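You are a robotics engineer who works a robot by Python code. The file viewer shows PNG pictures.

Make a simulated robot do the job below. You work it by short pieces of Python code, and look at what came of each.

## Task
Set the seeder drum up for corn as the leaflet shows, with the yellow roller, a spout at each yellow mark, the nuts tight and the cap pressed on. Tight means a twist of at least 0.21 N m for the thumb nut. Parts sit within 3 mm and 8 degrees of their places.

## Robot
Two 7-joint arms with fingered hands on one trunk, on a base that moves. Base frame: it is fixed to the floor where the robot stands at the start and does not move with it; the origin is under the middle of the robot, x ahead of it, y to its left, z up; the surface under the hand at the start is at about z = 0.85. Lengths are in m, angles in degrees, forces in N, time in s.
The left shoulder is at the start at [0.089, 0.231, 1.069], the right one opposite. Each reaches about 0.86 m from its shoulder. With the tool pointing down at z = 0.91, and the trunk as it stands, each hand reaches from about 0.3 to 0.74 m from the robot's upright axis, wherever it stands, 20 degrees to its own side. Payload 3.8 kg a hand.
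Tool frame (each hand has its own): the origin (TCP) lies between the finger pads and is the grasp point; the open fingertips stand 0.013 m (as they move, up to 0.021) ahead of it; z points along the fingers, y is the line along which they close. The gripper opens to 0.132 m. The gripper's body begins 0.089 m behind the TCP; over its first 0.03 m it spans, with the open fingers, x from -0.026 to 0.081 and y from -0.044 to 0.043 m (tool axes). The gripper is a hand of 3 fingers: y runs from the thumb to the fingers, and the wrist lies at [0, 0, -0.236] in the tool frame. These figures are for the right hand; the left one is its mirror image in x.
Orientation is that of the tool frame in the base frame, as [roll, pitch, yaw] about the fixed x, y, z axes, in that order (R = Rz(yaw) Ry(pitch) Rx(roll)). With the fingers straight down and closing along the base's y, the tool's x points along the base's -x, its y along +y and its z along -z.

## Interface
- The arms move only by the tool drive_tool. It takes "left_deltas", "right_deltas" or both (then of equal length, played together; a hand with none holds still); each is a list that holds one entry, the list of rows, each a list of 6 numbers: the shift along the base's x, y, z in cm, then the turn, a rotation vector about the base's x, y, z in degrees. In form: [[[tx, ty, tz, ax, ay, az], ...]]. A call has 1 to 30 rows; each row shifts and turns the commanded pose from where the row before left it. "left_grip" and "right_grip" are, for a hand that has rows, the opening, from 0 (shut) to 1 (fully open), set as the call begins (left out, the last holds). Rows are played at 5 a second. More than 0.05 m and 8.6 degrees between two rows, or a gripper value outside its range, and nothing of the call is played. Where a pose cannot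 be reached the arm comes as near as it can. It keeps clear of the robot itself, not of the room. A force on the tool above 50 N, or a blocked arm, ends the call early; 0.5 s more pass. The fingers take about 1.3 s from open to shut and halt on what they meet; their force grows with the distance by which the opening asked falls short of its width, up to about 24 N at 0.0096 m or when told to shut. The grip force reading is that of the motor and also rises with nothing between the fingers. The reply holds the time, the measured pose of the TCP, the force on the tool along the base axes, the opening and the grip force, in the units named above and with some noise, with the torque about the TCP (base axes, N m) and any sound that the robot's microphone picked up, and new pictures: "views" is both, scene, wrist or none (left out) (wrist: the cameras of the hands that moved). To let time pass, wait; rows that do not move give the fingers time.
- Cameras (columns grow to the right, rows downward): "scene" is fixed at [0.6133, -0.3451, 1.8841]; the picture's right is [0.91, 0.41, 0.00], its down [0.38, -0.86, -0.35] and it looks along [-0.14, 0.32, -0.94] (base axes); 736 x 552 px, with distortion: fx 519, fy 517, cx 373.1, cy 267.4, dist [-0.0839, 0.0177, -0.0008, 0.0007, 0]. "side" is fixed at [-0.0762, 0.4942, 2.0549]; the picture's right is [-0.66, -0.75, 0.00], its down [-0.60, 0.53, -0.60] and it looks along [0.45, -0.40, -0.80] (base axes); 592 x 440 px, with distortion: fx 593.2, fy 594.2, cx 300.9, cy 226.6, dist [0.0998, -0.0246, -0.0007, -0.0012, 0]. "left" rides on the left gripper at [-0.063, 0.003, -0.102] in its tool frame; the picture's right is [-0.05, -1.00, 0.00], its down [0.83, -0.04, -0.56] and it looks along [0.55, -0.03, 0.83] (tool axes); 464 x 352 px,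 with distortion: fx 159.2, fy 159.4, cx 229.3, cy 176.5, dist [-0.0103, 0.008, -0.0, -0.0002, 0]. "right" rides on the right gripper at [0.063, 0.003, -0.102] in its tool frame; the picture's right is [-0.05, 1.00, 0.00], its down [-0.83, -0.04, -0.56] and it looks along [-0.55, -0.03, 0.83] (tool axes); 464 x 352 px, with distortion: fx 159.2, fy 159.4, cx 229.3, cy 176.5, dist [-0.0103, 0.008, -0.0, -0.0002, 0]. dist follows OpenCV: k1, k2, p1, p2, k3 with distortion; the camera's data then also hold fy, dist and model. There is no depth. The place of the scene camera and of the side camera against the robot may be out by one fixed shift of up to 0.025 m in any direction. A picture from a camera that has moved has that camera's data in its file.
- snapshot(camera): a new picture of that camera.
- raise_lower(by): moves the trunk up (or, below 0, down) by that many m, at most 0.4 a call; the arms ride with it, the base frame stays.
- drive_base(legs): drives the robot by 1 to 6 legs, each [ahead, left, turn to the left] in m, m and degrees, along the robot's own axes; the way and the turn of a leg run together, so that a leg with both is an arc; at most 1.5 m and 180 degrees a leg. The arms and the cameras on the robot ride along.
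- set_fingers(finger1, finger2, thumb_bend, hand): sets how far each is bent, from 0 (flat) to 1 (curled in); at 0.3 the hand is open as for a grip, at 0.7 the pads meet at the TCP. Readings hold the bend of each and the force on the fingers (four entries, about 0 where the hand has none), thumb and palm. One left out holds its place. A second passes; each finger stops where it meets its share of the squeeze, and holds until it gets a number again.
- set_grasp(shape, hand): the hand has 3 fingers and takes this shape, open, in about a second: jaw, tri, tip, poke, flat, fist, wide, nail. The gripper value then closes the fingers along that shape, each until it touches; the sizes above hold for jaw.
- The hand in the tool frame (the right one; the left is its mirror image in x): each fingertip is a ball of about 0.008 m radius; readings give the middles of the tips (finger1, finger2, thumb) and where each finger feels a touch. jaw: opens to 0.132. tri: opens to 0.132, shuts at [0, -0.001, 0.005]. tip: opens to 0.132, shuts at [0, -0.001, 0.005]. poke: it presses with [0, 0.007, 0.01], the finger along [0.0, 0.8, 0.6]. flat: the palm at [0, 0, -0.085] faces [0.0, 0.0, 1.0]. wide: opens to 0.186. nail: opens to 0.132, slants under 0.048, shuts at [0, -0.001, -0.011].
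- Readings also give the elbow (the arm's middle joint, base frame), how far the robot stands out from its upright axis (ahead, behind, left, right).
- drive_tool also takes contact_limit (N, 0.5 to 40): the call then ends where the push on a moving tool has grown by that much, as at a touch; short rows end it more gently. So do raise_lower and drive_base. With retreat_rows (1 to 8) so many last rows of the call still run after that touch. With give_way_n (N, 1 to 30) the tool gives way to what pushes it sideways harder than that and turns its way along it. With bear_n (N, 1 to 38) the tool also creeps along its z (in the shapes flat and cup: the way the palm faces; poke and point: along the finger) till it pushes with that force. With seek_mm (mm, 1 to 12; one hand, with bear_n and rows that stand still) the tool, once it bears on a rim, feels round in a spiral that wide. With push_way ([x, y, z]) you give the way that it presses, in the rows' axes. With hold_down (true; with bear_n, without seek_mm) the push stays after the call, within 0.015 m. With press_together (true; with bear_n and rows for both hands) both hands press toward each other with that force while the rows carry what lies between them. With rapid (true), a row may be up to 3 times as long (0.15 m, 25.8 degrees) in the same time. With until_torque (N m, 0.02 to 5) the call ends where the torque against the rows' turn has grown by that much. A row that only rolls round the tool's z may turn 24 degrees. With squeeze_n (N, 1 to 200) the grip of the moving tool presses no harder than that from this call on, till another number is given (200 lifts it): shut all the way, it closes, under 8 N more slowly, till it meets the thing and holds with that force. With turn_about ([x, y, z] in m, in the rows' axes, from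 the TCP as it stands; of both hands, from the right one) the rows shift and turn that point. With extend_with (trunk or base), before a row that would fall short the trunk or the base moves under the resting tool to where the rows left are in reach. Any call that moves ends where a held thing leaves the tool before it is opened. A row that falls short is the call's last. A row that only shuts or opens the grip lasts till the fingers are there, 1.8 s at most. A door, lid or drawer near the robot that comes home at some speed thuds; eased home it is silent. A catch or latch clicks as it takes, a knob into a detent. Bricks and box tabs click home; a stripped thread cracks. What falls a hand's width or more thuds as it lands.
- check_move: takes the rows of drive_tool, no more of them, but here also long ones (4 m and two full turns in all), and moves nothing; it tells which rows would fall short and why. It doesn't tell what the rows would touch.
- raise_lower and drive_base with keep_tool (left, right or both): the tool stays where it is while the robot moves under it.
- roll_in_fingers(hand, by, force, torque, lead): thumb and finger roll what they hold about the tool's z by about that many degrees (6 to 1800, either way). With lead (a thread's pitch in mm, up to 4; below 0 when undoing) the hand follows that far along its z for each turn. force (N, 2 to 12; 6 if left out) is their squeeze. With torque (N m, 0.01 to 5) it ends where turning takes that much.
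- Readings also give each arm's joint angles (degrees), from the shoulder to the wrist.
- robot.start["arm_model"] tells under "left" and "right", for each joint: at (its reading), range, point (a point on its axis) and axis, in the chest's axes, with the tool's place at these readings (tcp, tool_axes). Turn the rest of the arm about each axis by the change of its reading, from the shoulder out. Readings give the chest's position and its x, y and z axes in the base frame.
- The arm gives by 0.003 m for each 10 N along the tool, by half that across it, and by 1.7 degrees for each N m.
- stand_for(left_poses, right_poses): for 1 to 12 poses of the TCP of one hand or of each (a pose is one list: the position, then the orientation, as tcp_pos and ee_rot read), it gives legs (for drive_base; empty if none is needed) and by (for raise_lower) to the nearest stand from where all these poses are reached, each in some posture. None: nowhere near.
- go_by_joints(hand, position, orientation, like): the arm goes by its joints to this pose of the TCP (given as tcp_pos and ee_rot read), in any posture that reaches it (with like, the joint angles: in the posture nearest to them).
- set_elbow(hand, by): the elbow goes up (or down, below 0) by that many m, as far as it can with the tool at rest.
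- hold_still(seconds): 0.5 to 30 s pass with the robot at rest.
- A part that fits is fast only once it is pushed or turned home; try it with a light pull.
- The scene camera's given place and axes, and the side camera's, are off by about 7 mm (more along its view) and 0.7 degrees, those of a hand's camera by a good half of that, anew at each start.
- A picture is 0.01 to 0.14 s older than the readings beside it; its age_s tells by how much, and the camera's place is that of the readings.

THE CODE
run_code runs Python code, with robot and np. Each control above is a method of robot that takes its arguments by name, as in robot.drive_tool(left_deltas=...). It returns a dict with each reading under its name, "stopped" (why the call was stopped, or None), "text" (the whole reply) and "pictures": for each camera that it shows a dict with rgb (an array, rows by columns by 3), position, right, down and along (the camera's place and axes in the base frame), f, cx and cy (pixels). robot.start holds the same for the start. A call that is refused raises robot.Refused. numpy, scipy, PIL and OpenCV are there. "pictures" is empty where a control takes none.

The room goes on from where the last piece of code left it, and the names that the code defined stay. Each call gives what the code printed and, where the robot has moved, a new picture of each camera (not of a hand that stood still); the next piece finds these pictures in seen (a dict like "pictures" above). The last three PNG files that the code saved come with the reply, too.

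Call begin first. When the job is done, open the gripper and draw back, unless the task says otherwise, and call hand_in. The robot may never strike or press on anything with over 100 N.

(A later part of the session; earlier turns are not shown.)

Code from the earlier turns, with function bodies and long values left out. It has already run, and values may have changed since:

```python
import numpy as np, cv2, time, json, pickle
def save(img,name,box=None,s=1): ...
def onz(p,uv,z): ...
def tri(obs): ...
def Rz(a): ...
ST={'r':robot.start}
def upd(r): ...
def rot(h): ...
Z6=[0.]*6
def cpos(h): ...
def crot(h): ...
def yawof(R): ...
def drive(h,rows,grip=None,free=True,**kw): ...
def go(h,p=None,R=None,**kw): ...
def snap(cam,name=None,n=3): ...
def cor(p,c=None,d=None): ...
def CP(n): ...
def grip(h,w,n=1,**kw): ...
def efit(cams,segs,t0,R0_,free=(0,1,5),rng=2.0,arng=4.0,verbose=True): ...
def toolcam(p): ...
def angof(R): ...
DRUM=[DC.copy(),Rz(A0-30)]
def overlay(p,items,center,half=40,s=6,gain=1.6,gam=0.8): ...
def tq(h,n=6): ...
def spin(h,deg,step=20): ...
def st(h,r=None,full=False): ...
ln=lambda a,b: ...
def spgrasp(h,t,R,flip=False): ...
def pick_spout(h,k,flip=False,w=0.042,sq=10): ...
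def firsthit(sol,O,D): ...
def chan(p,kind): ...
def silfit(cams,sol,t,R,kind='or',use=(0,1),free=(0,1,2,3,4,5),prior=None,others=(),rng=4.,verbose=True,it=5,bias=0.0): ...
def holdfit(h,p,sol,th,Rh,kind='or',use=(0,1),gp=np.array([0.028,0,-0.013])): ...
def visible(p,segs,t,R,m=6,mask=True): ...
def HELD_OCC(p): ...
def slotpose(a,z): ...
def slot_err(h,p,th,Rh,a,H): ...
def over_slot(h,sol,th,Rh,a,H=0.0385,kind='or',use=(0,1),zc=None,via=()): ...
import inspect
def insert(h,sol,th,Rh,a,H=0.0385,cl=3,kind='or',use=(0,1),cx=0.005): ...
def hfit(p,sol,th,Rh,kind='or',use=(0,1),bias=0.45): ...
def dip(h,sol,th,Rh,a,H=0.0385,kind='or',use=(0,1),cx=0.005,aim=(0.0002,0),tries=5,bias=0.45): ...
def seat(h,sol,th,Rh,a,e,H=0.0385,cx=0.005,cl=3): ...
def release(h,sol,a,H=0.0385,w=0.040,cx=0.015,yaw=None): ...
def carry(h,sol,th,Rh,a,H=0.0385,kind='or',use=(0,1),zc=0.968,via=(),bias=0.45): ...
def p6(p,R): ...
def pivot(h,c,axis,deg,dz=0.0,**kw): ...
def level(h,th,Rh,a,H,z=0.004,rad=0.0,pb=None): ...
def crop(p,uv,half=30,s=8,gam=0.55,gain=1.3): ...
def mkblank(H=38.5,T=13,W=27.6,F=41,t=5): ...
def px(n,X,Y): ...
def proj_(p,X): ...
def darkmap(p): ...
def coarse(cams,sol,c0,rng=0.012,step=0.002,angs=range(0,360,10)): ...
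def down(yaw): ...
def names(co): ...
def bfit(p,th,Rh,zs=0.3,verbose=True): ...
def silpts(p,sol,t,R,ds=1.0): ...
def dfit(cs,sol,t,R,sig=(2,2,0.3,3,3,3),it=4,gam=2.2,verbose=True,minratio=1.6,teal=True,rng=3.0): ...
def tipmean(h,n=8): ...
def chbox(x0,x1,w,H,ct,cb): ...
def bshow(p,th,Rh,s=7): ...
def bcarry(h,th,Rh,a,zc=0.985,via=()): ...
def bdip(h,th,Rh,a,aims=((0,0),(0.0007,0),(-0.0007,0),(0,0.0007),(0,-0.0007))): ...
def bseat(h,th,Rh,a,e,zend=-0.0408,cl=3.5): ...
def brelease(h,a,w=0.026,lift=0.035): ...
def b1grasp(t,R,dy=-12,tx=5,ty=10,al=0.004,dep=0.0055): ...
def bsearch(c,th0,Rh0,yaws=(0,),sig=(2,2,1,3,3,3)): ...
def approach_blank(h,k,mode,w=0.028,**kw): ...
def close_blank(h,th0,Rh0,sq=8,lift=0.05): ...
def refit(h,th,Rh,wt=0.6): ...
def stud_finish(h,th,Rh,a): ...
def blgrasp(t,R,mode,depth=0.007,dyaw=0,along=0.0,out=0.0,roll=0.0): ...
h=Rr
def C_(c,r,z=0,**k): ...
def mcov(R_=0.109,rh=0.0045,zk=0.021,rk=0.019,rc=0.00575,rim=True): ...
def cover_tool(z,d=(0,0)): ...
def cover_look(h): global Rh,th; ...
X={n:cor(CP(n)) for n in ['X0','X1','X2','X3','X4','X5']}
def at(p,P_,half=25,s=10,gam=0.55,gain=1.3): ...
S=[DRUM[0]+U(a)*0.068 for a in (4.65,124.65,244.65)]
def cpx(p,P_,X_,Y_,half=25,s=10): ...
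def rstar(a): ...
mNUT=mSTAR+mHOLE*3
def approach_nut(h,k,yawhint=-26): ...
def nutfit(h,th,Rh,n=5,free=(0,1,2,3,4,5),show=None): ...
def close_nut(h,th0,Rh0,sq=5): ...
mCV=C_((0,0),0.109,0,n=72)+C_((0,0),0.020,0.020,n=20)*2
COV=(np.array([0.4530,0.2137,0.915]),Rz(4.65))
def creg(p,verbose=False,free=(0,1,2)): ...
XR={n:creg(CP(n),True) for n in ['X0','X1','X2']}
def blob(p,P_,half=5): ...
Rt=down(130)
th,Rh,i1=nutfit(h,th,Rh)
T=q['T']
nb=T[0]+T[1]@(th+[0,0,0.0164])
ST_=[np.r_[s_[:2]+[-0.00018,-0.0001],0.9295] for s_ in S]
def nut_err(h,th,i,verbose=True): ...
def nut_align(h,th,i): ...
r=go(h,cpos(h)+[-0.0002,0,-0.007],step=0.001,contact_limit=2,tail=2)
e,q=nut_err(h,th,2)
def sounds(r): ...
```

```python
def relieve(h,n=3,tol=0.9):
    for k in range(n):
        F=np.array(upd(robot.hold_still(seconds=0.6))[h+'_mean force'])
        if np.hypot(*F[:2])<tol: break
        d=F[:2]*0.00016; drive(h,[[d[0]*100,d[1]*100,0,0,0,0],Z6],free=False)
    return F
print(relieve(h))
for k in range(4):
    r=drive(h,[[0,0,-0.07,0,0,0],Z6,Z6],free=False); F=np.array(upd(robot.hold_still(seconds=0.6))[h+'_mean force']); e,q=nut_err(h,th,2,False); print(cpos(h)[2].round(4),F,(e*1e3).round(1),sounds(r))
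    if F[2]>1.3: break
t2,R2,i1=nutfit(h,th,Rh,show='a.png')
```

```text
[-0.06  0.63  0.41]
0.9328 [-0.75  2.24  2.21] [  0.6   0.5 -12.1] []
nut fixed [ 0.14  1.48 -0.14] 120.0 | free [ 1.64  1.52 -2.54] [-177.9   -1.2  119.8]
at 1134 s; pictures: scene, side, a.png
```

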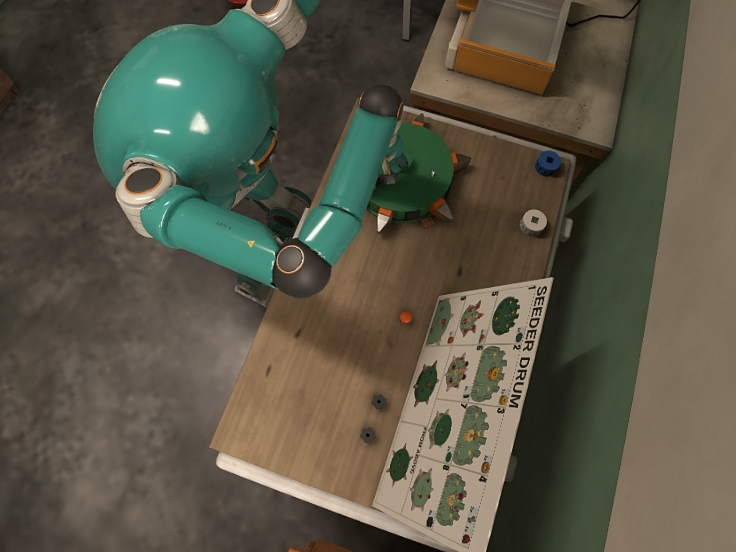

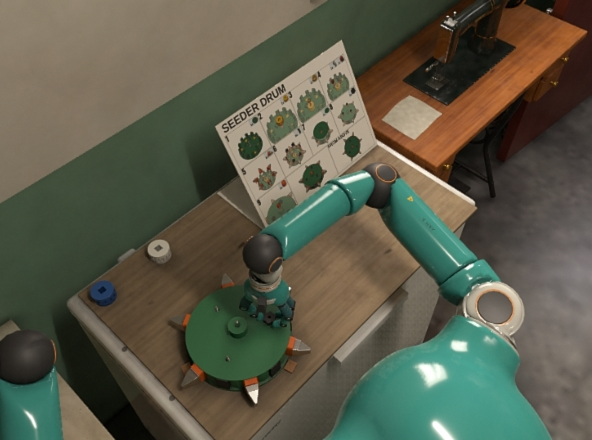

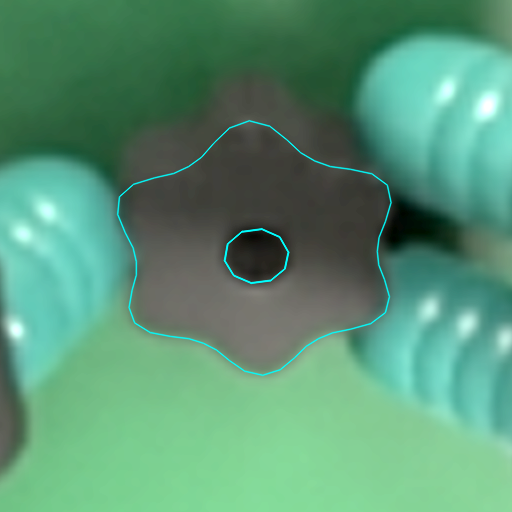

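```python
def turn(h,c,deg,step=8,pitch=0.001,tail=1,**kw):
    n=int(np.ceil(abs(deg)/step)); a=deg/n; rows=[]; v=cpos(h)-c; v[2]=0
    for i in range(n):
        v2=Rz(a)@v; d=(v2-v)*100; v=v2; rows.append([d[0],d[1],pitch*100*a/360,0,0,a])
    r=None
    for i in range(0,n,28):
        r=drive(h,rows[i:i+28]+([Z6]*tail if i+28>=n else []),free=False,**kw)
        if r['stopped'] or sounds(r): print('  >>',r['stopped'],sounds(r)); break
    return r
def ft(h,n=3):
    rs=[upd(robot.hold_still(seconds=0.5)) for i in range(n)]
    return np.mean([r_[h+'_mean force'] for r_ in rs],0),np.mean([r_[h+'_wrist_torque'] for r_ in rs],0)
def axis_pt(h,th): return cpos(h)+crot(h)@np.r_[th[:2],0]
th=np.r_[0.0005,0.0015,th[2]]
relieve(h)
cax=axis_pt(h,th)
for k in range(5):
    r=turn(h,cax,-48,until_torque=0.09)
    F=relieve(h,2,1.5); cax=axis_pt(h,th); F,Tq=ft(h,2); e,q=nut_err(h,th,2,False)
    print(round(yawof(rot(h)),1),'F',F.round(1),'T',Tq.round(3),'e',(e*1e3).round(1),'z',cpos(h)[2].round(4),end=' '); t2,R2,i1=nutfit(h,th,Rh,n=3,show='a.png')
    if r['stopped'] or abs(Tq[2])>0.07: break
st(h,full=True)
```

```text
82.2 F [0.7 0.6 2.3] T [0.    0.035 0.015] e [  0.    0.7 -13. ] z 0.9327 nut fixed [ 0.25  1.25 -0.14] 118.2 | free [ 1.78  1.27 -2.62] [179.6   0.3 117.7]
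34.0 F [ 0.3  0.5 -0.2] T [ 0.    -0.005  0.025] e [  0.5   0.4 -11.5] z 0.9325 nut fixed [ 0.24  1.37 -0.14] 117.0 | free [ 1.51  1.39 -2.23] [-179.3   -0.2  116.9]
-14.0 F [-0.6  0.9 -0.1] T [ 0.03 -0.01  0.03] e [ -0.1   0.3 -12.3] z 0.9324 nut fixed [-0.26  1.48 -0.14] 114.0 | free [ 0.1   1.48 -0.74] [179.6   0.6 113.8]
-62.1 F [ 0.4  0.9 -0.3] T [0.01  0.015 0.02 ] e [ -0.5   0.7 -13. ] z 0.9323 nut fixed [-0.4   1.34 -0.14] 112.3 | free [ 0.54  1.35 -1.65] [-179.3    0.5  112.1]
-110.0 F [ 0.7 -0.2 -0.1] T [0.    0.005 0.06 ] e [ -0.3   0.7 -12.6] z 0.9321 nut fixed [-0.18  1.56 -0.14] 111.1 | free [ 0.04  1.57 -0.5 ] [179.    0.5 111.1]
R t1155 [0.4225 0.1525 0.9328] yaw -110.0 z [-0.006  0.    -1.   ] F [0.75, -0.38, -0.28] T [-0.01, -0.02, 0.07] w 0.021 g 5.3 j [145, 41, -92, 104, 117, -77, 108] 
   el [0.3863, -0.1378, 1.2216] tips [[0.0121, 0.0182, 0.0059], [-0.012, 0.0178, 0.005], [-0.0005, -0.0195, 0.0035]] ff [2.6, 2.7, 0.0, 0.1, 4.0, 0.1] bend [0.64, 0.64, 0.64]
   >> right_touch: [[0.009, 0.0133, 0.0045], [-0.0082, 0.0131, 0.005], [-0.0012, -0.0129, 0.0034]]
at 1155 s; pictures: scene, right, side, a.png
```

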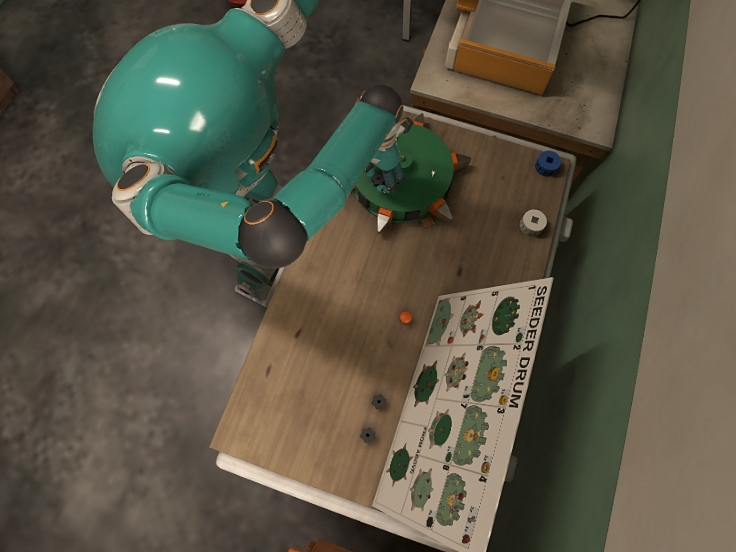

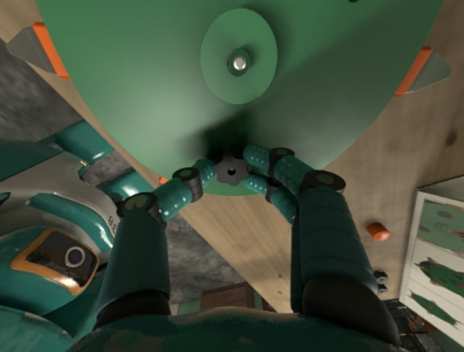

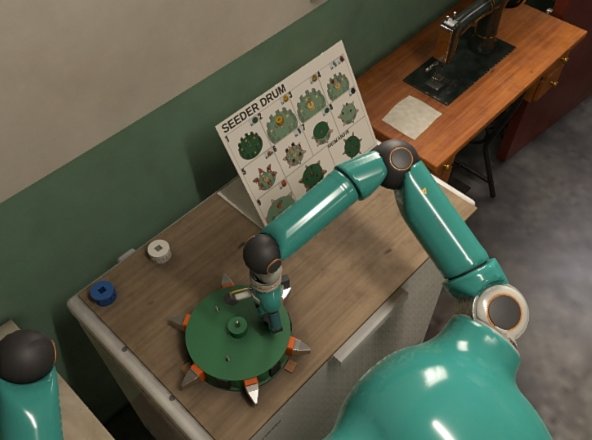

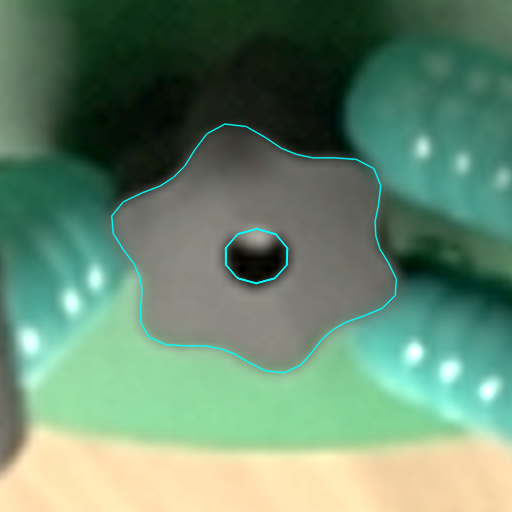

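```python
drive(h,[[0,0,0.07,0,0,0],[0,0,0.07,0,0,0],Z6],free=False); print('pull',ft(h,2))
drive(h,[[0,0,-0.14,0,0,0],Z6],free=False)
def nut_world(h,i,R,zt=0.932,show=None):
    q=creg(snap(h,n=4)); t,R=efit([q],mNUT,np.r_[ST_[i][:2],zt],R,free=(0,1,5),rng=0.7,arng=8,verbose=False)
    t2,R2=efit([q],mNUT,np.r_[ST_[i][:2],zt],R,free=(2,5),rng=0.7,arng=2,verbose=False)
    print('nut ang',round(angof(R)%60,1),'off',((t-ST_[i])[:2]*1e3).round(1),'top z',t2[2].round(4))
    if show: save(overlay(q,[(mNUT,t2,R2)],t2,36,8,2.0),show)
    return t2,R2,q
def regrip(h,i,yaw,zt=0.9320,sq=12,R=None):
    grip(h,0.036,2); c=axis_pt(h,np.array([0,0.0015,0]))
    go(h,cpos(h)+[0,0,0.012],step=0.006,quiet=True)
    y0=yawof(crot(h)); y0=y0 if y0<yaw else y0-360
    spin(h,yaw-y0)
    Rt=down(yaw); g=np.r_[ST_[i][:2],zt+0.0003]-Rt[:,1]*0.0015
    go(h,g+[0,0,0.006],Rt,step=0.004,tail=2,quiet=True)
    q=creg(snap(h,n=4)); off=cpos(h)-q['T'][0]
    r=go(h,g+off*[.8,.8,.6],Rt,step=0.003,tail=2,contact_limit=2.5)
    return r
Rn_=Rz(angof(rot(h)@R2))
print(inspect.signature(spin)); y_before=yawof(crot(h))
grip(h,0.036,2); go(h,cpos(h)+[0,0,0.012],step=0.006,tail=2,quiet=True)
tN,RN,q=nut_world(h,2,Rn_,show='a.png')
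spin(h,20); print(y_before,yawof(crot(h)))
```

```text
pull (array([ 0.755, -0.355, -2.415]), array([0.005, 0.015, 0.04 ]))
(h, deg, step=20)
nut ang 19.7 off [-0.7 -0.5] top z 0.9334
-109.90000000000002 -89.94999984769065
at 1161 s; pictures: scene, right, side, a.png
```

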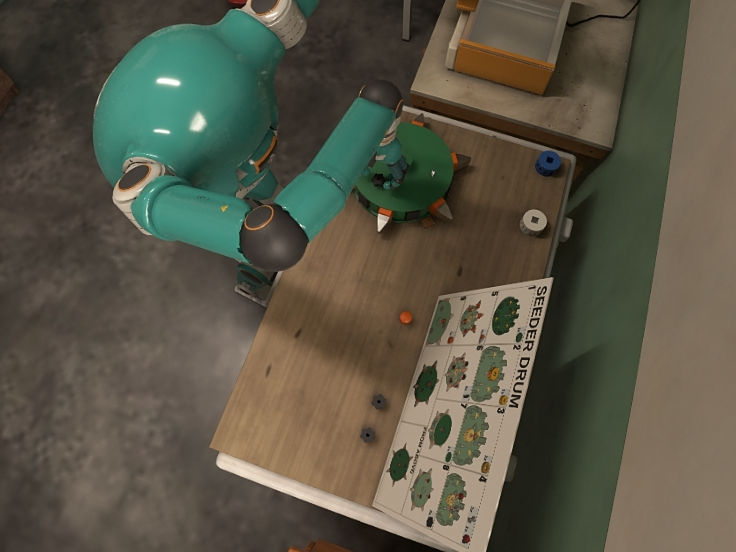

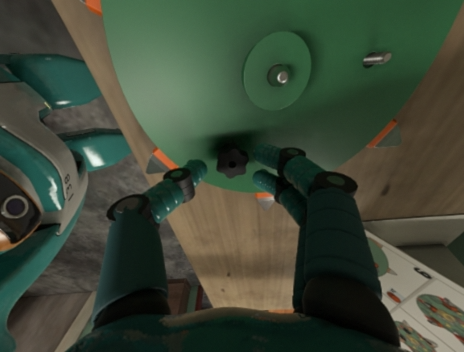

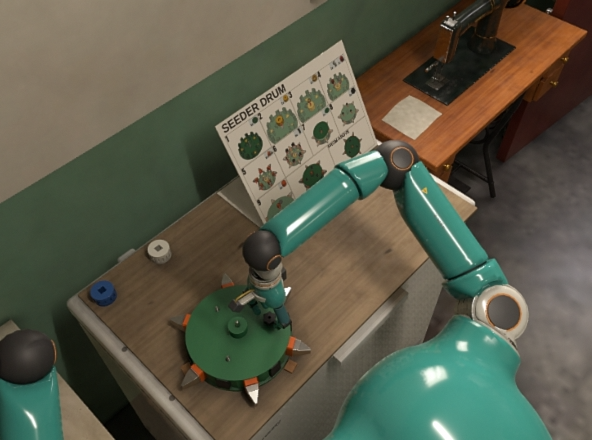

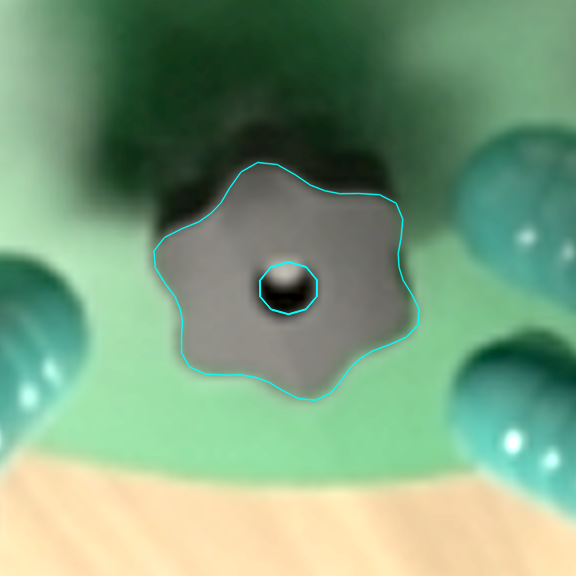

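```python
def place_over_nut(h,i,yaw,zt):
    y0=yawof(crot(h)); y0=y0 if y0<yaw+1 else y0-360
    if abs(yaw-y0)>8: spin(h,yaw-y0)
    Rt=down(yaw); g=np.r_[ST_[i][:2],zt+0.0003]-Rt[:,1]*0.0015
    go(h,g+[0,0,0.006],Rt,step=0.004,tail=2,quiet=True)
    q=creg(snap(h,n=4)); off=cpos(h)-q['T'][0]
    r=go(h,g+off*[.8,.8,.6],Rt,step=0.003,tail=2,contact_limit=2.5)
    return r
def squeeze(h,sq):
    grip(h,0,squeeze_n=4); drive(h,[Z6]*2); grip(h,0,squeeze_n=sq); drive(h,[Z6]*2)
def run_down(h,i,yend,Rw0,tstop=0.10,chunk=48,ut=0.08):
    c=toolcam(snap(h,n=3)); T=(cpos(h),crot(h)); Rh_=T[1].T@Rw0
    th_,Rh_,_=nutfit(h,np.array([0,0.0015,0.0]),Rh_,n=3)
    relieve(h,2,1.5); tot=0
    while yawof(crot(h))>yend+4:
        cax=axis_pt(h,np.array([0,th_[1],0])); r=turn(h,cax,-min(chunk,yawof(crot(h))-yend),until_torque=ut)
        F=relieve(h,2,1.8); F,Tq=ft(h,2)
        print(round(yawof(rot(h)),1),'F',F.round(1),'T',Tq.round(3),'z',cpos(h)[2].round(4),'g',ST['r'][h+'_grip_force'],end=' '); th_,Rh_,i1=nutfit(h,th_,Rh_,n=3,show='a.png')
        if abs(F[2])>2.5: drive(h,[[0,0,np.clip(F[2]*0.02,-0.06,0.06),0,0,0],Z6],free=False)
        if r['stopped'] or abs(Tq[2])>tstop: break
    return th_,Rh_,Tq
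r=place_over_nut(h,2,79.7,0.933); squeeze(h,12); st(h,full=True)
th,Rh,Tq=run_down(h,2,-150,RN)
```

```text
R t1165 [0.4253 0.151  0.9352] yaw 80.0 z [ 0. -0. -1.] F [0.48, 0.21, 0.08] T [-0.01, 0.0, 0.0] w 0.035 g 0.0 j [128, 39, -71, 103, 104, -94, -76] 
R t1168 [0.4264 0.1513 0.9335] yaw 80.0 z [ 0. -0. -1.] F [0.98, -0.43, 0.24] T [0.03, 0.01, -0.05] w 0.0223 g 11.8 j [128, 39, -71, 103, 104, -94, -76] 
   el [0.416, -0.1459, 1.14] tips [[0.0117, 0.0183, 0.0049], [-0.0124, 0.0199, 0.0043], [-0.0003, -0.0186, 0.0046]] ff [4.5, 5.2, 0.0, 0.0, 10.5, 0.0] bend [0.64, 0.63, 0.64]
   >> right_touch: [[0.0064, 0.0142, 0.0054], [-0.0079, 0.0151, 0.0052], [-0.0017, -0.0118, 0.0041]]
nut fixed [-0.68  2.44 -0.  ] -58.5 | free [-0.79  2.45  0.18] [-177.6   -0.8  -58.6]
32.0 F [-0.8  0.3  0.2] T [0.015 0.015 0.035] z 0.9336 g 12.1 nut fixed [-1.06  2.9  -0.  ] -61.6 | free [-0.51  2.91 -0.88] [179.6   0.3 -61.7]
-16.3 F [-0.3  0.6  0. ] T [ 0.    -0.005  0.045] z 0.9334 g 11.8 nut fixed [-1.07  2.82 -0.  ] -62.0 | free [-1.64  2.82  0.92] [-179.    -0.4  -62. ]
-64.5 F [2.  2.1 0.2] T [ 0.    -0.035  0.   ] z 0.9333 g 11.7 nut fixed [-1.01  3.1  -0.  ] -62.3 | free [-1.13  3.1   0.2 ] [-179.8   -0.   -62.3]
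-112.3 F [ 0.8  0.2 -0. ] T [ 0.005 -0.03   0.035] z 0.9332 g 11.7 nut fixed [-1.01  2.81 -0.  ] -62.3 | free [-0.01  2.84 -1.59] [179.4   0.8 -62.4]
-150.0 F [ 0.6 -0.3  0. ] T [ 0.015 -0.02   0.025] z 0.9331 g 11.8 nut fixed [-0.61  2.59 -0.  ] -63.7 | free [-1.74  2.57  1.8 ] [-177.    -0.4  -63.5]
at 1191 s; pictures: scene, right, side, a.png
```

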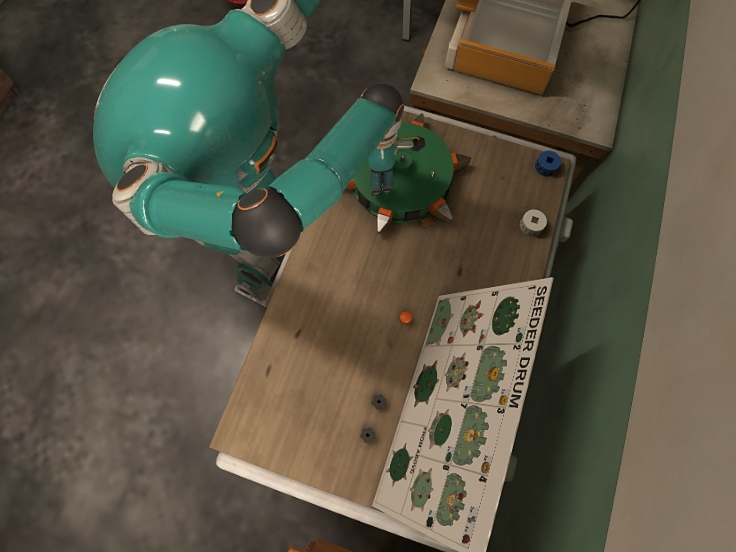

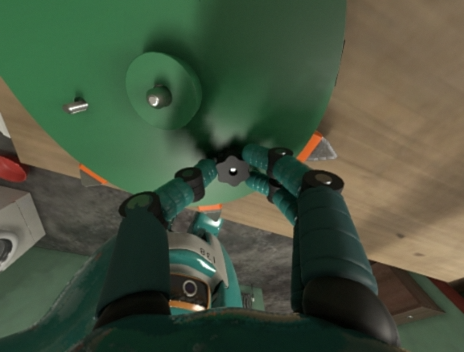

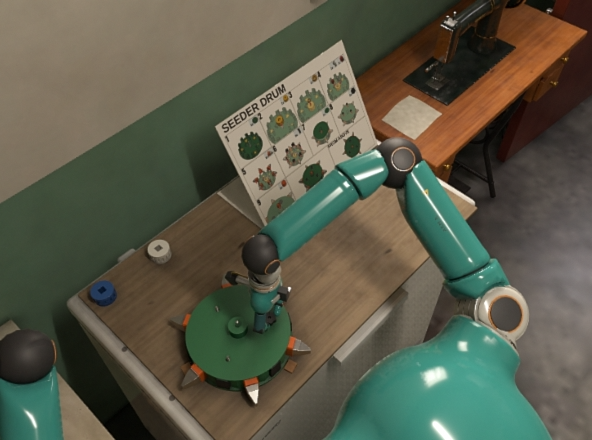

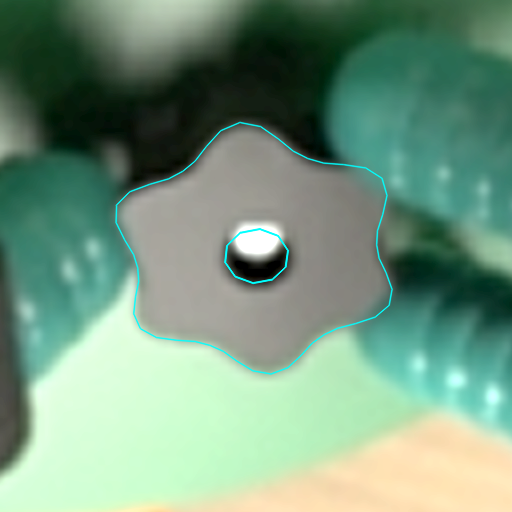

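```python
def let_go(h,i,Rh,zt):
    Rn_=Rz(angof(crot(h)@Rh)); grip(h,0.035,2); go(h,cpos(h)+[0,0,0.012],step=0.006,tail=2,quiet=True)
    return nut_world(h,i,Rn_,zt=zt,show='b.png')
def valley_yaw(RN,hint):
    yw=angof(RN)+120; return yw+60*np.round((hint-yw)/60)
tN,RN,q=let_go(h,2,Rh,0.9325)
r=place_over_nut(h,2,valley_yaw(RN,85),0.9322); squeeze(h,12)
th,Rh,Tq=run_down(h,2,-150,RN)
```

```text
nut ang 33.3 off [ 0.2 -0.1] top z 0.9327
R t1199 [0.4247 0.1522 0.9323] yaw 94.5 z [-0.002  0.002 -1.   ] F [-0.17, 0.1, 0.31] T [0.04, 0.03, 0.05] w 0.0361 g 0.1 j [126, 38, -68, 103, 103, -97, -90] 
nut fixed [-0.86  1.05  0.  ] -179.6 | free [ 0.29  1.19 -1.89] [ 176.    -2.7 -178.9]
46.5 F [-1.2  0.5 -0. ] T [-0.02   0.02   0.005] z 0.9324 g 8.4 nut fixed [-1.18  1.03  0.  ] 178.4 | free [ 0.56  1.07 -2.78] [179.9  -1.5 178.5]
-1.5 F [-0.4  0.8  0.1] T [0.03  0.    0.015] z 0.9323 g 8.2 nut fixed [-1.11  0.48  0.  ] 177.7 | free [-0.47  0.51 -1.04] [178.8  -0.3 178. ]
-49.6 F [ 0.7  2.8 -0.9] T [0.055 0.03  0.04 ] z 0.9321 g 12.2 nut fixed [-0.76  0.78  0.  ] 176.7 | free [-1.29  0.75  0.84] [-179.8    2.1  176.6]
-97.6 F [ 1.9  2.5 -0. ] T [0.04  0.    0.025] z 0.932 g 11.6 nut fixed [-0.75  1.02  0.  ] 176.4 | free [-1.72  0.99  1.57] [178.4   2.4 176.5]
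-145.7 F [ 1.1 -2.2 -0. ] T [-0.025  0.     0.02 ] z 0.9319 g 12.5 nut fixed [-0.88  1.35  0.  ] 176.0 | free [-0.87  1.36 -0.02] [179.    1.6 176.2]
-149.9 F [ 0.6 -1.3  0. ] T [0.01  0.    0.025] z 0.9318 g 8.3 nut fixed [-0.81  0.97  0.  ] 176.0 | free [-0.22  1.01 -0.93] [179.2   0.4 176. ]
at 1230 s; pictures: scene, side, b.png, a.png
```

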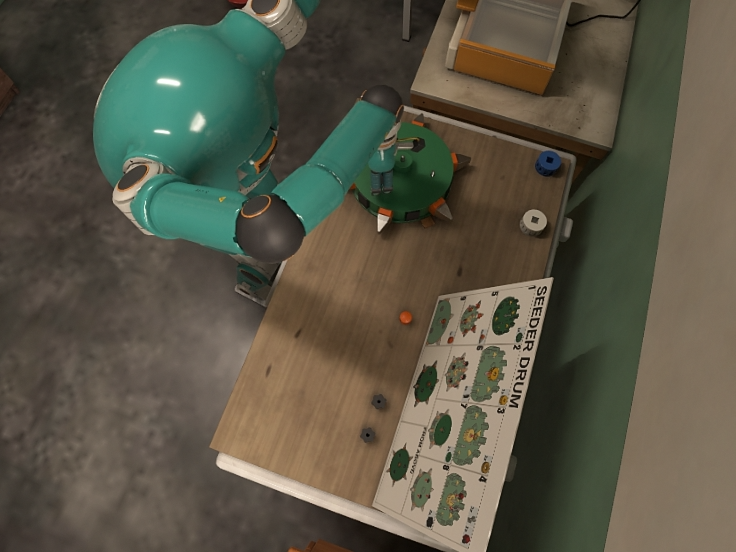

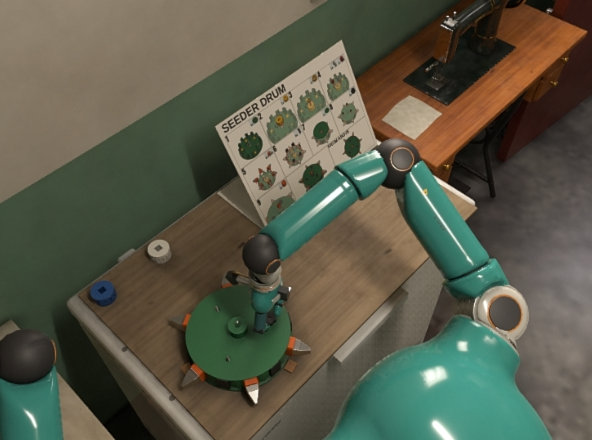

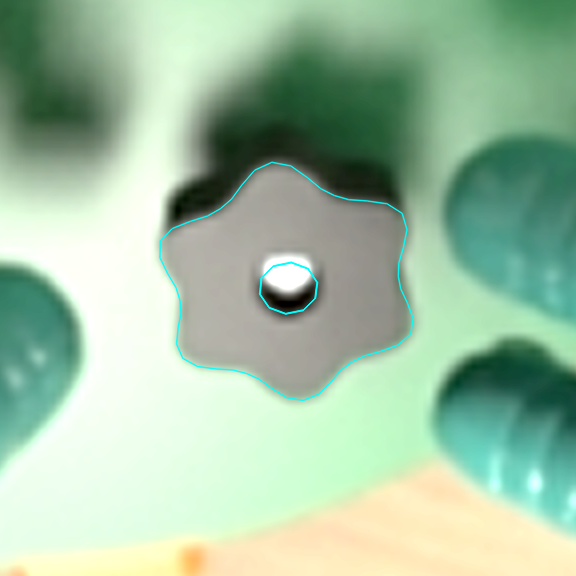

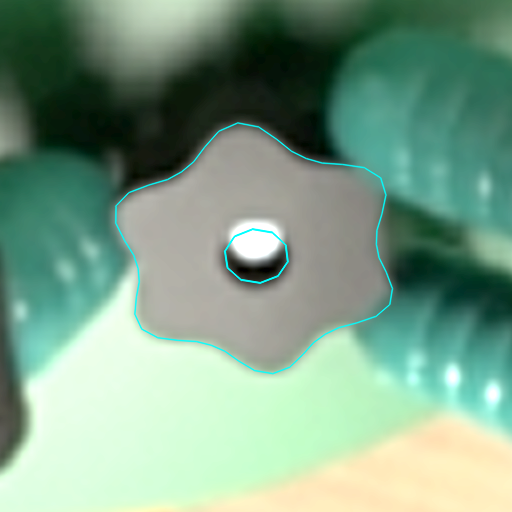

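```python
tN,RN,q=let_go(h,2,Rh,0.932)
r=place_over_nut(h,2,valley_yaw(RN,80),0.9318); squeeze(h,14)
th,Rh,Tq=run_down(h,2,-148,RN)
```

```text
nut ang 34.8 off [0.1 0.1] top z 0.9319
R t1239 [0.4238 0.1511 0.9339] yaw 95.1 z [-0.003 -0.004 -1.   ] F [-0.06, 0.1, 0.0] T [0.02, -0.03, 0.04] w 0.0346 g 0.1 j [126, 38, -68, 103, 103, -97, -90] 
nut fixed [-0.58  1.66 -0.  ] 60.5 | free [-0.5   1.68 -0.16] [-179.4   -0.6   60.6]
47.1 F [-0.7 -0.6  0.2] T [0.015 0.01  0.04 ] z 0.9317 g 14.6 nut fixed [-0.81  1.65 -0.  ] 59.3 | free [ 1.12  1.69 -3.08] [-177.9    1.2   59.2]
-1.0 F [-0.8  0.   0.2] T [0.    0.015 0.05 ] z 0.9315 g 13.3 nut fixed [-0.96  1.61 -0.  ] 58.8 | free [-1.26  1.6   0.49] [179.5  -0.7  58.9]
-48.9 F [-0.3  0.8  0. ] T [ 0.02  -0.015  0.015] z 0.9314 g 13.9 nut fixed [-0.8   2.31  0.  ] 58.8 | free [-0.79  2.31 -0.05] [177.9   0.2  58.4]
-97.1 F [ 0.6  0.7 -1.6] T [0.03  0.015 0.025] z 0.9313 g 14.2 nut fixed [-0.66  2.27  0.  ] 58.6 | free [-1.52  2.25  1.36] [179.3  -1.4  58.7]
-144.8 F [ 0.2 -1.  -0.2] T [ 0.015 -0.03   0.015] z 0.9311 g 14.1 nut fixed [-0.85  2.13 -0.  ] 57.4 | free [-1.68  2.1   1.32] [177.2  -1.7  57.4]
at 1265 s; pictures: scene, right, side, b.png, a.png
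```

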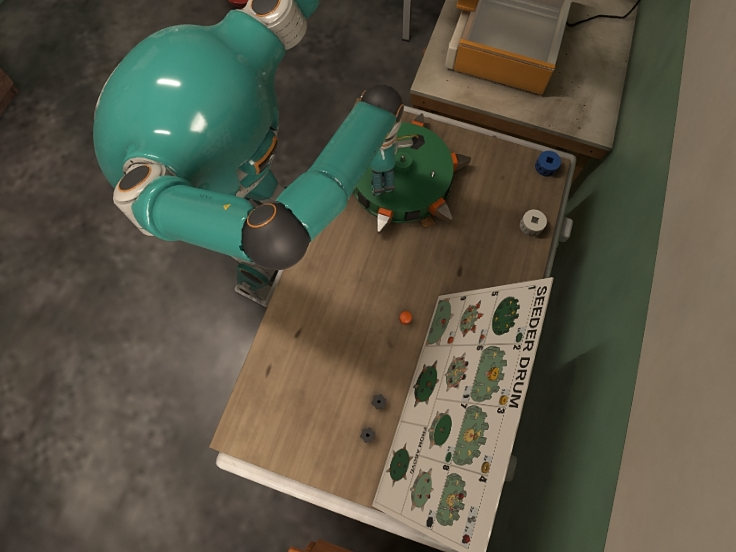

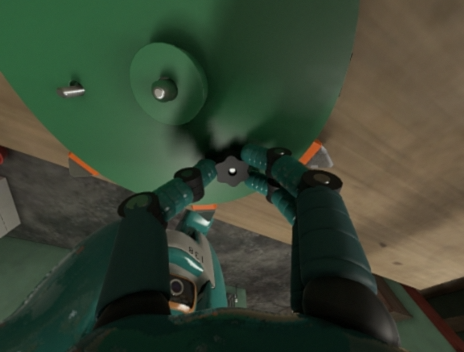

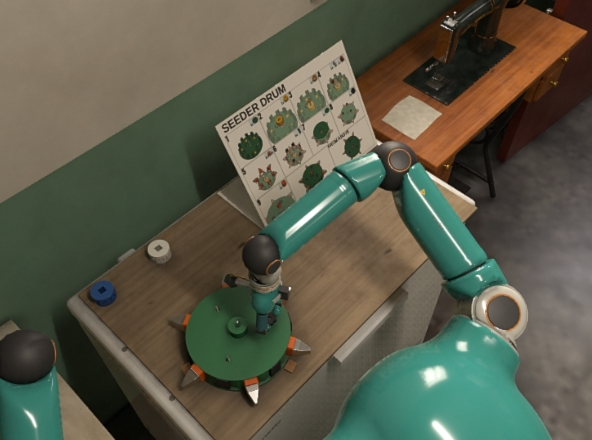

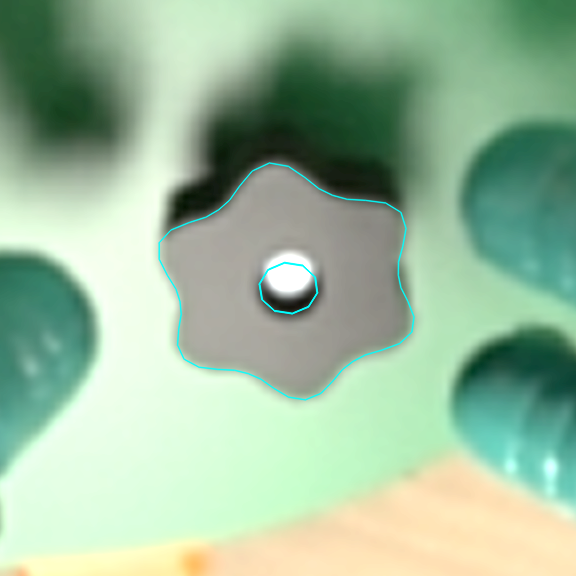

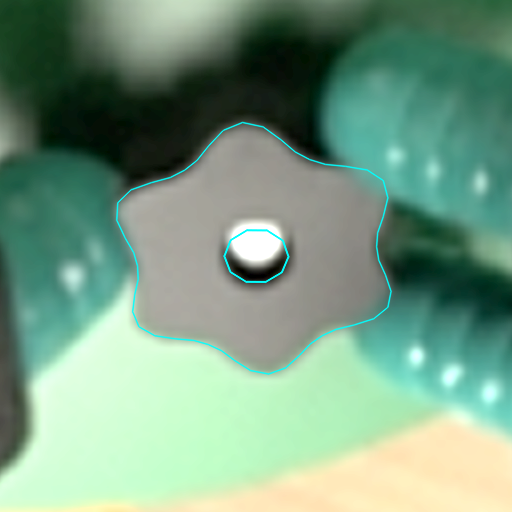

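```python
tN,RN,q=let_go(h,2,Rh,0.9313)
r=place_over_nut(h,2,valley_yaw(RN,80),0.9314); squeeze(h,14)
th,Rh,Tq=run_down(h,2,-148,RN)
```

```text
nut ang 37.9 off [ 0.1 -0. ] top z 0.9316
R t1274 [0.4248 0.1512 0.9318] yaw 98.0 z [-0.002  0.001 -1.   ] F [0.05, -0.06, 0.09] T [0.03, -0.01, 0.03] w 0.0359 g 0.1 j [124, 37, -66, 103, 102, -98, -93] 
nut fixed [-0.87  1.69  0.  ] -60.5 | free [ 1.32  1.74 -3.43] [178.1   5.1 -58.7]
50.4 F [-0.9 -0.5  0.2] T [0.025 0.02  0.01 ] z 0.9306 g 14.1 nut fixed [-1.17  1.73  0.  ] -62.0 | free [ 1.03  1.77 -3.49] [178.    1.  -61.7]
2.0 F [-0.6  0.9 -0.1] T [ 0.045 -0.01   0.   ] z 0.9305 g 13.6 nut fixed [-1.11  1.89  0.  ] -62.8 | free [-1.74  1.86  1.  ] [-178.1   -1.3  -62.8]
-45.7 F [ 0.7  0.8 -0. ] T [ 0.025 -0.015  0.01 ] z 0.9304 g 14.1 nut fixed [-1.05  1.96  0.  ] -62.4 | free [-2.04  1.94  1.54] [-176.6   -1.4  -62.9]
-93.4 F [1.  0.8 0.2] T [ 0.005 -0.01   0.01 ] z 0.9302 g 13.9 nut fixed [-1.25  1.96  0.  ] -63.1 | free [-0.67  2.14 -0.99] [179.4   1.3 -62.2]
-141.7 F [ 0.6 -0.5 -0. ] T [ 0.     0.025 -0.01 ] z 0.9301 g 14.1 nut fixed [-1.19  2.05  0.  ] -63.4 | free [-1.42  2.04  0.38] [-177.7   -1.9  -63.7]
-148.1 F [ 0.   0.2 -2.6] T [ 0.015 -0.02   0.035] z 0.9301 g 13.6 nut fixed [-1.    1.98  0.  ] -63.4 | free [-1.38  1.96  0.61] [-177.9   -2.   -63.8]
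at 1305 s; pictures: scene, right, side, b.png, a.png
```

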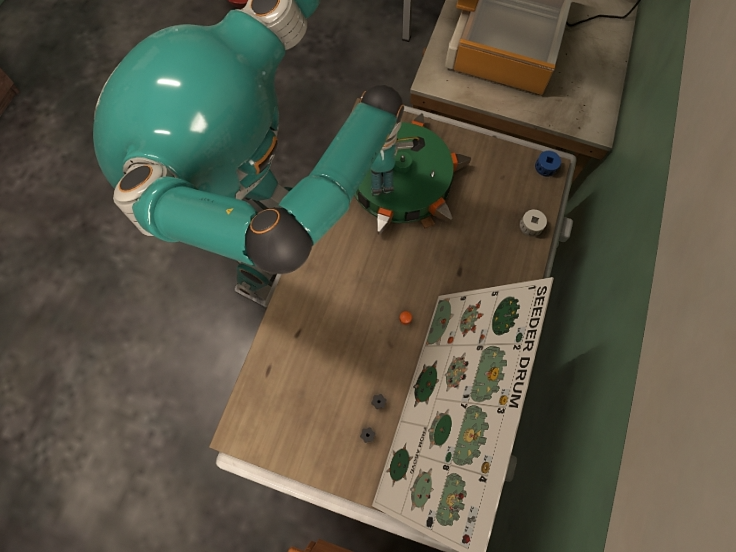

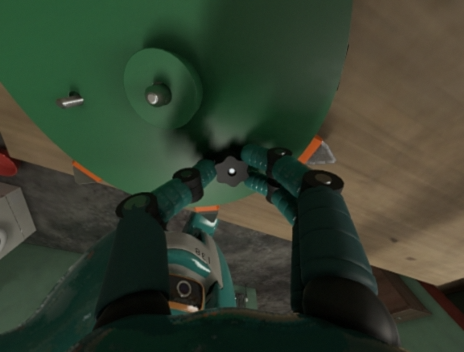

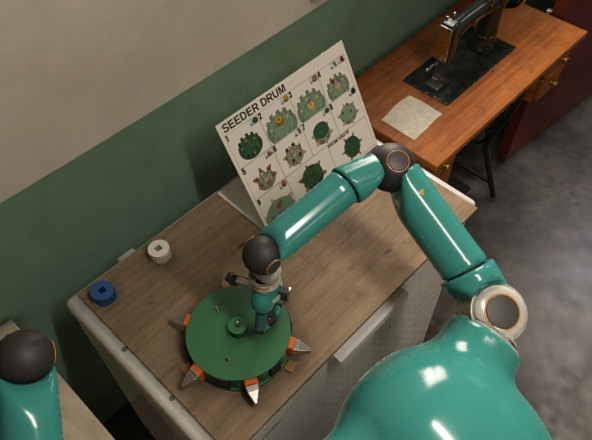

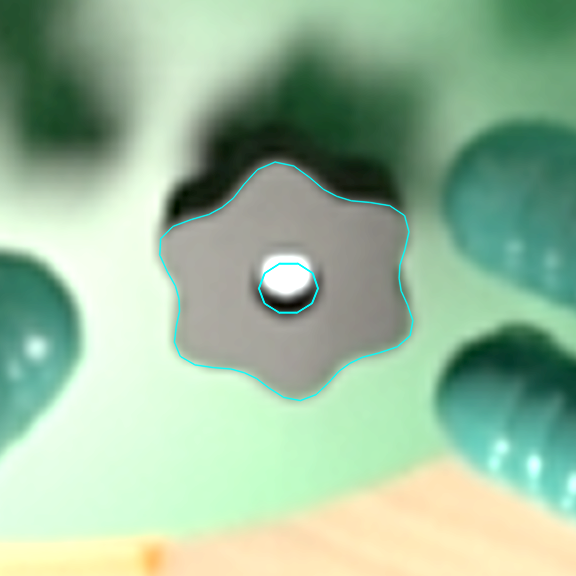

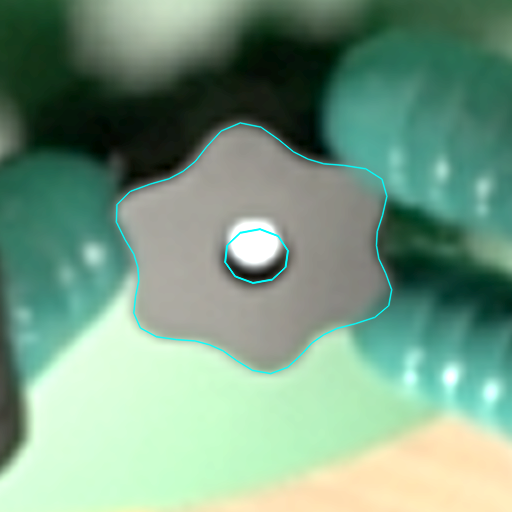

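```python
tN,RN,q=let_go(h,2,Rh,0.9308)
for k in range(2):
    go(h,cpos(h)+[0,0,0.002],step=0.002,tail=2,quiet=True); nut_world(h,2,RN,0.9308)
r=place_over_nut(h,2,valley_yaw(RN,80),0.9314); squeeze(h,14)
th,Rh,Tq=run_down(h,2,-145,RN)
```

```text
nut ang 35.9 off [0.8 0.5] top z 0.9312
nut ang 36.2 off [0.8 0.5] top z 0.9312
nut ang 36.2 off [0.8 0.5] top z 0.9311
R t1315 [0.4252 0.1506 0.9317] yaw 96.0 z [-0.003 -0.    -1.   ] F [0.16, -0.17, 0.0] T [0.02, 0.0, 0.0] w 0.0354 g 0.1 j [123, 36, -64, 103, 100, -100, -91] 
nut fixed [-0.57  2.4   0.  ] 179.3 | free [-1.1   2.39  0.65] [178.2  -1.9 179.7]
47.8 F [-1.4  0.3 -2.9] T [-0.015 -0.02   0.015] z 0.9311 g 14.1 nut fixed [-0.23  2.85  0.  ] 179.5 | free [ 0.23  2.85 -0.76] [-177.9   -0.7  178.8]
-0.4 F [-0.5  0.8 -1. ] T [ 0.   -0.01  0.  ] z 0.9304 g 14.0 nut fixed [-0.52  2.56  0.  ] 177.3 | free [ 2.51  2.64 -4.77] [179.7  -5.2 177.2]
-48.3 F [ 1.4  2.7 -1.5] T [-0.01  -0.015  0.025] z 0.9303 g 13.6 nut fixed [-0.37  2.72  0.  ] 177.9 | free [-1.71  2.66  2.13] [-179.1    3.   177.7]
-96.4 F [ 2.3  1.2 -0.1] T [0.    0.01  0.025] z 0.9301 g 14.5 nut fixed [-0.42  2.79  0.  ] 177.4 | free [-1.03  2.76  0.93] [-178.9   -0.4  177.3]
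-144.0 F [ 0.3  0.2 -2. ] T [0.035 0.015 0.005] z 0.93 g 14.1 nut fixed [-0.49  2.65  0.  ] 177.3 | free [-0.88  2.63  0.61] [-178.2    2.1  176.8]
at 1343 s; pictures: scene, right, side, b.png, a.png
```

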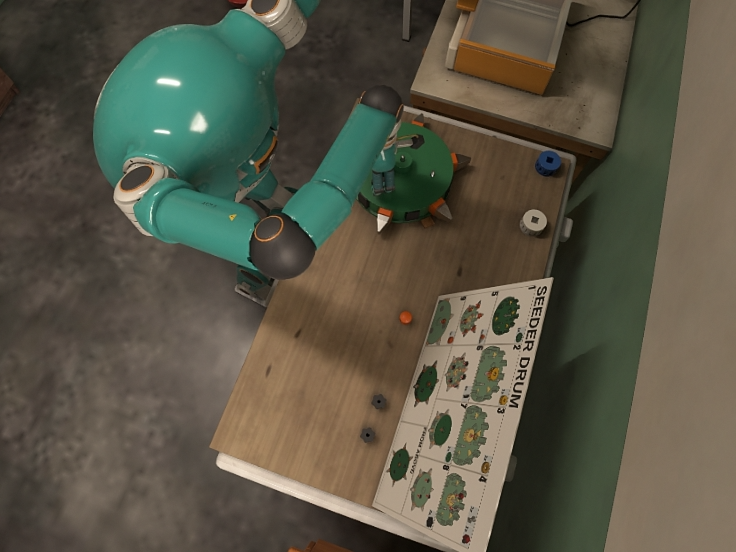

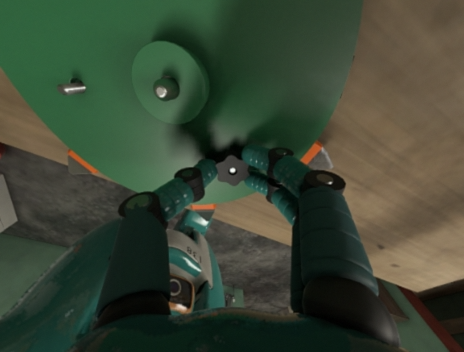

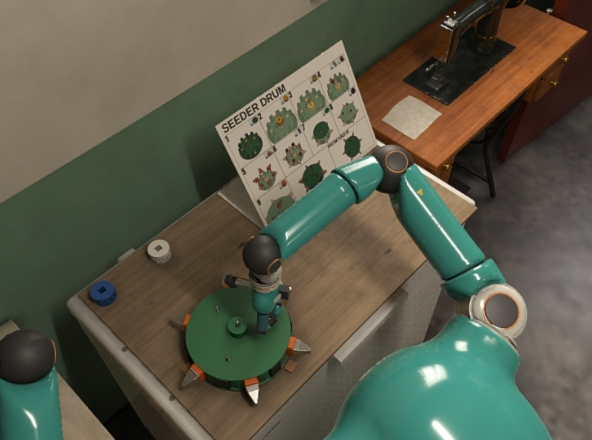

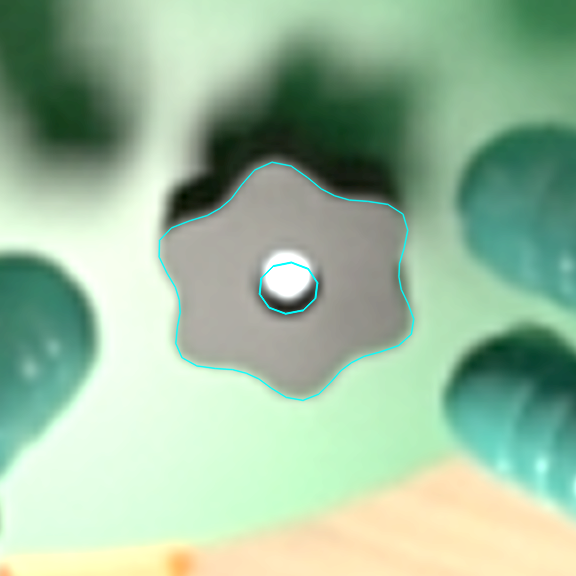

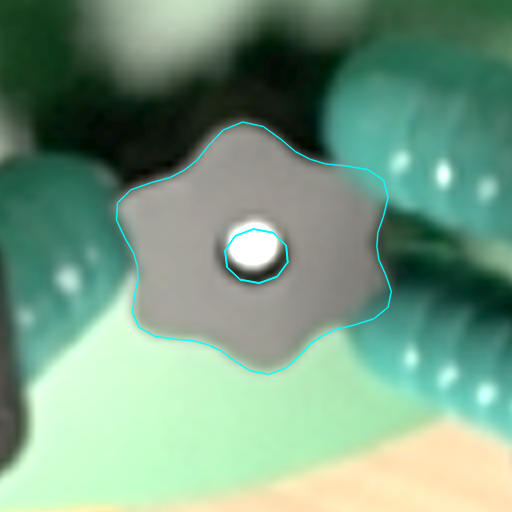

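```python
tN,RN,q=let_go(h,2,Rh,0.9305)
r=place_over_nut(h,2,valley_yaw(RN,80),0.9312); squeeze(h,14)
th,Rh,Tq=run_down(h,2,-145,RN)
```

```text
nut ang 40.3 off [0.6 0.6] top z 0.9307
R t1352 [0.4249 0.1512 0.9324] yaw 101.2 z [-0.001 -0.002 -1.   ] F [-0.15, -0.28, 0.24] T [0.01, -0.02, 0.01] w 0.0343 g 0.1 j [125, 37, -67, 103, 102, -98, -96] 
nut fixed [0.06 2.46 0.  ] 62.9 | free [ 0.88  2.52 -1.27] [-177.    -2.6   63.6]
53.5 F [-1.4 -1.6 -1.1] T [-0.02   0.     0.075] z 0.9307 g 14.2 nut fixed [0.05 2.75 0.  ] 58.7 | free [ 0.73  2.75 -1.1 ] [-179.6    3.3   58. ]
  >> stopped in row 7 (right hand): the torque grew by the amount asked; the commanded pose is now the measured one []
6.0 F [-0.6  0.1  0.1] T [ 0.025 -0.015  0.105] z 0.9324 g 14.5 nut fixed [-0.36  3.04  0.  ] 54.8 | free [-1.97  2.98  2.52] [178.1  -0.4  55. ]
at 1362 s; pictures: scene, right, side, b.png, a.png
```

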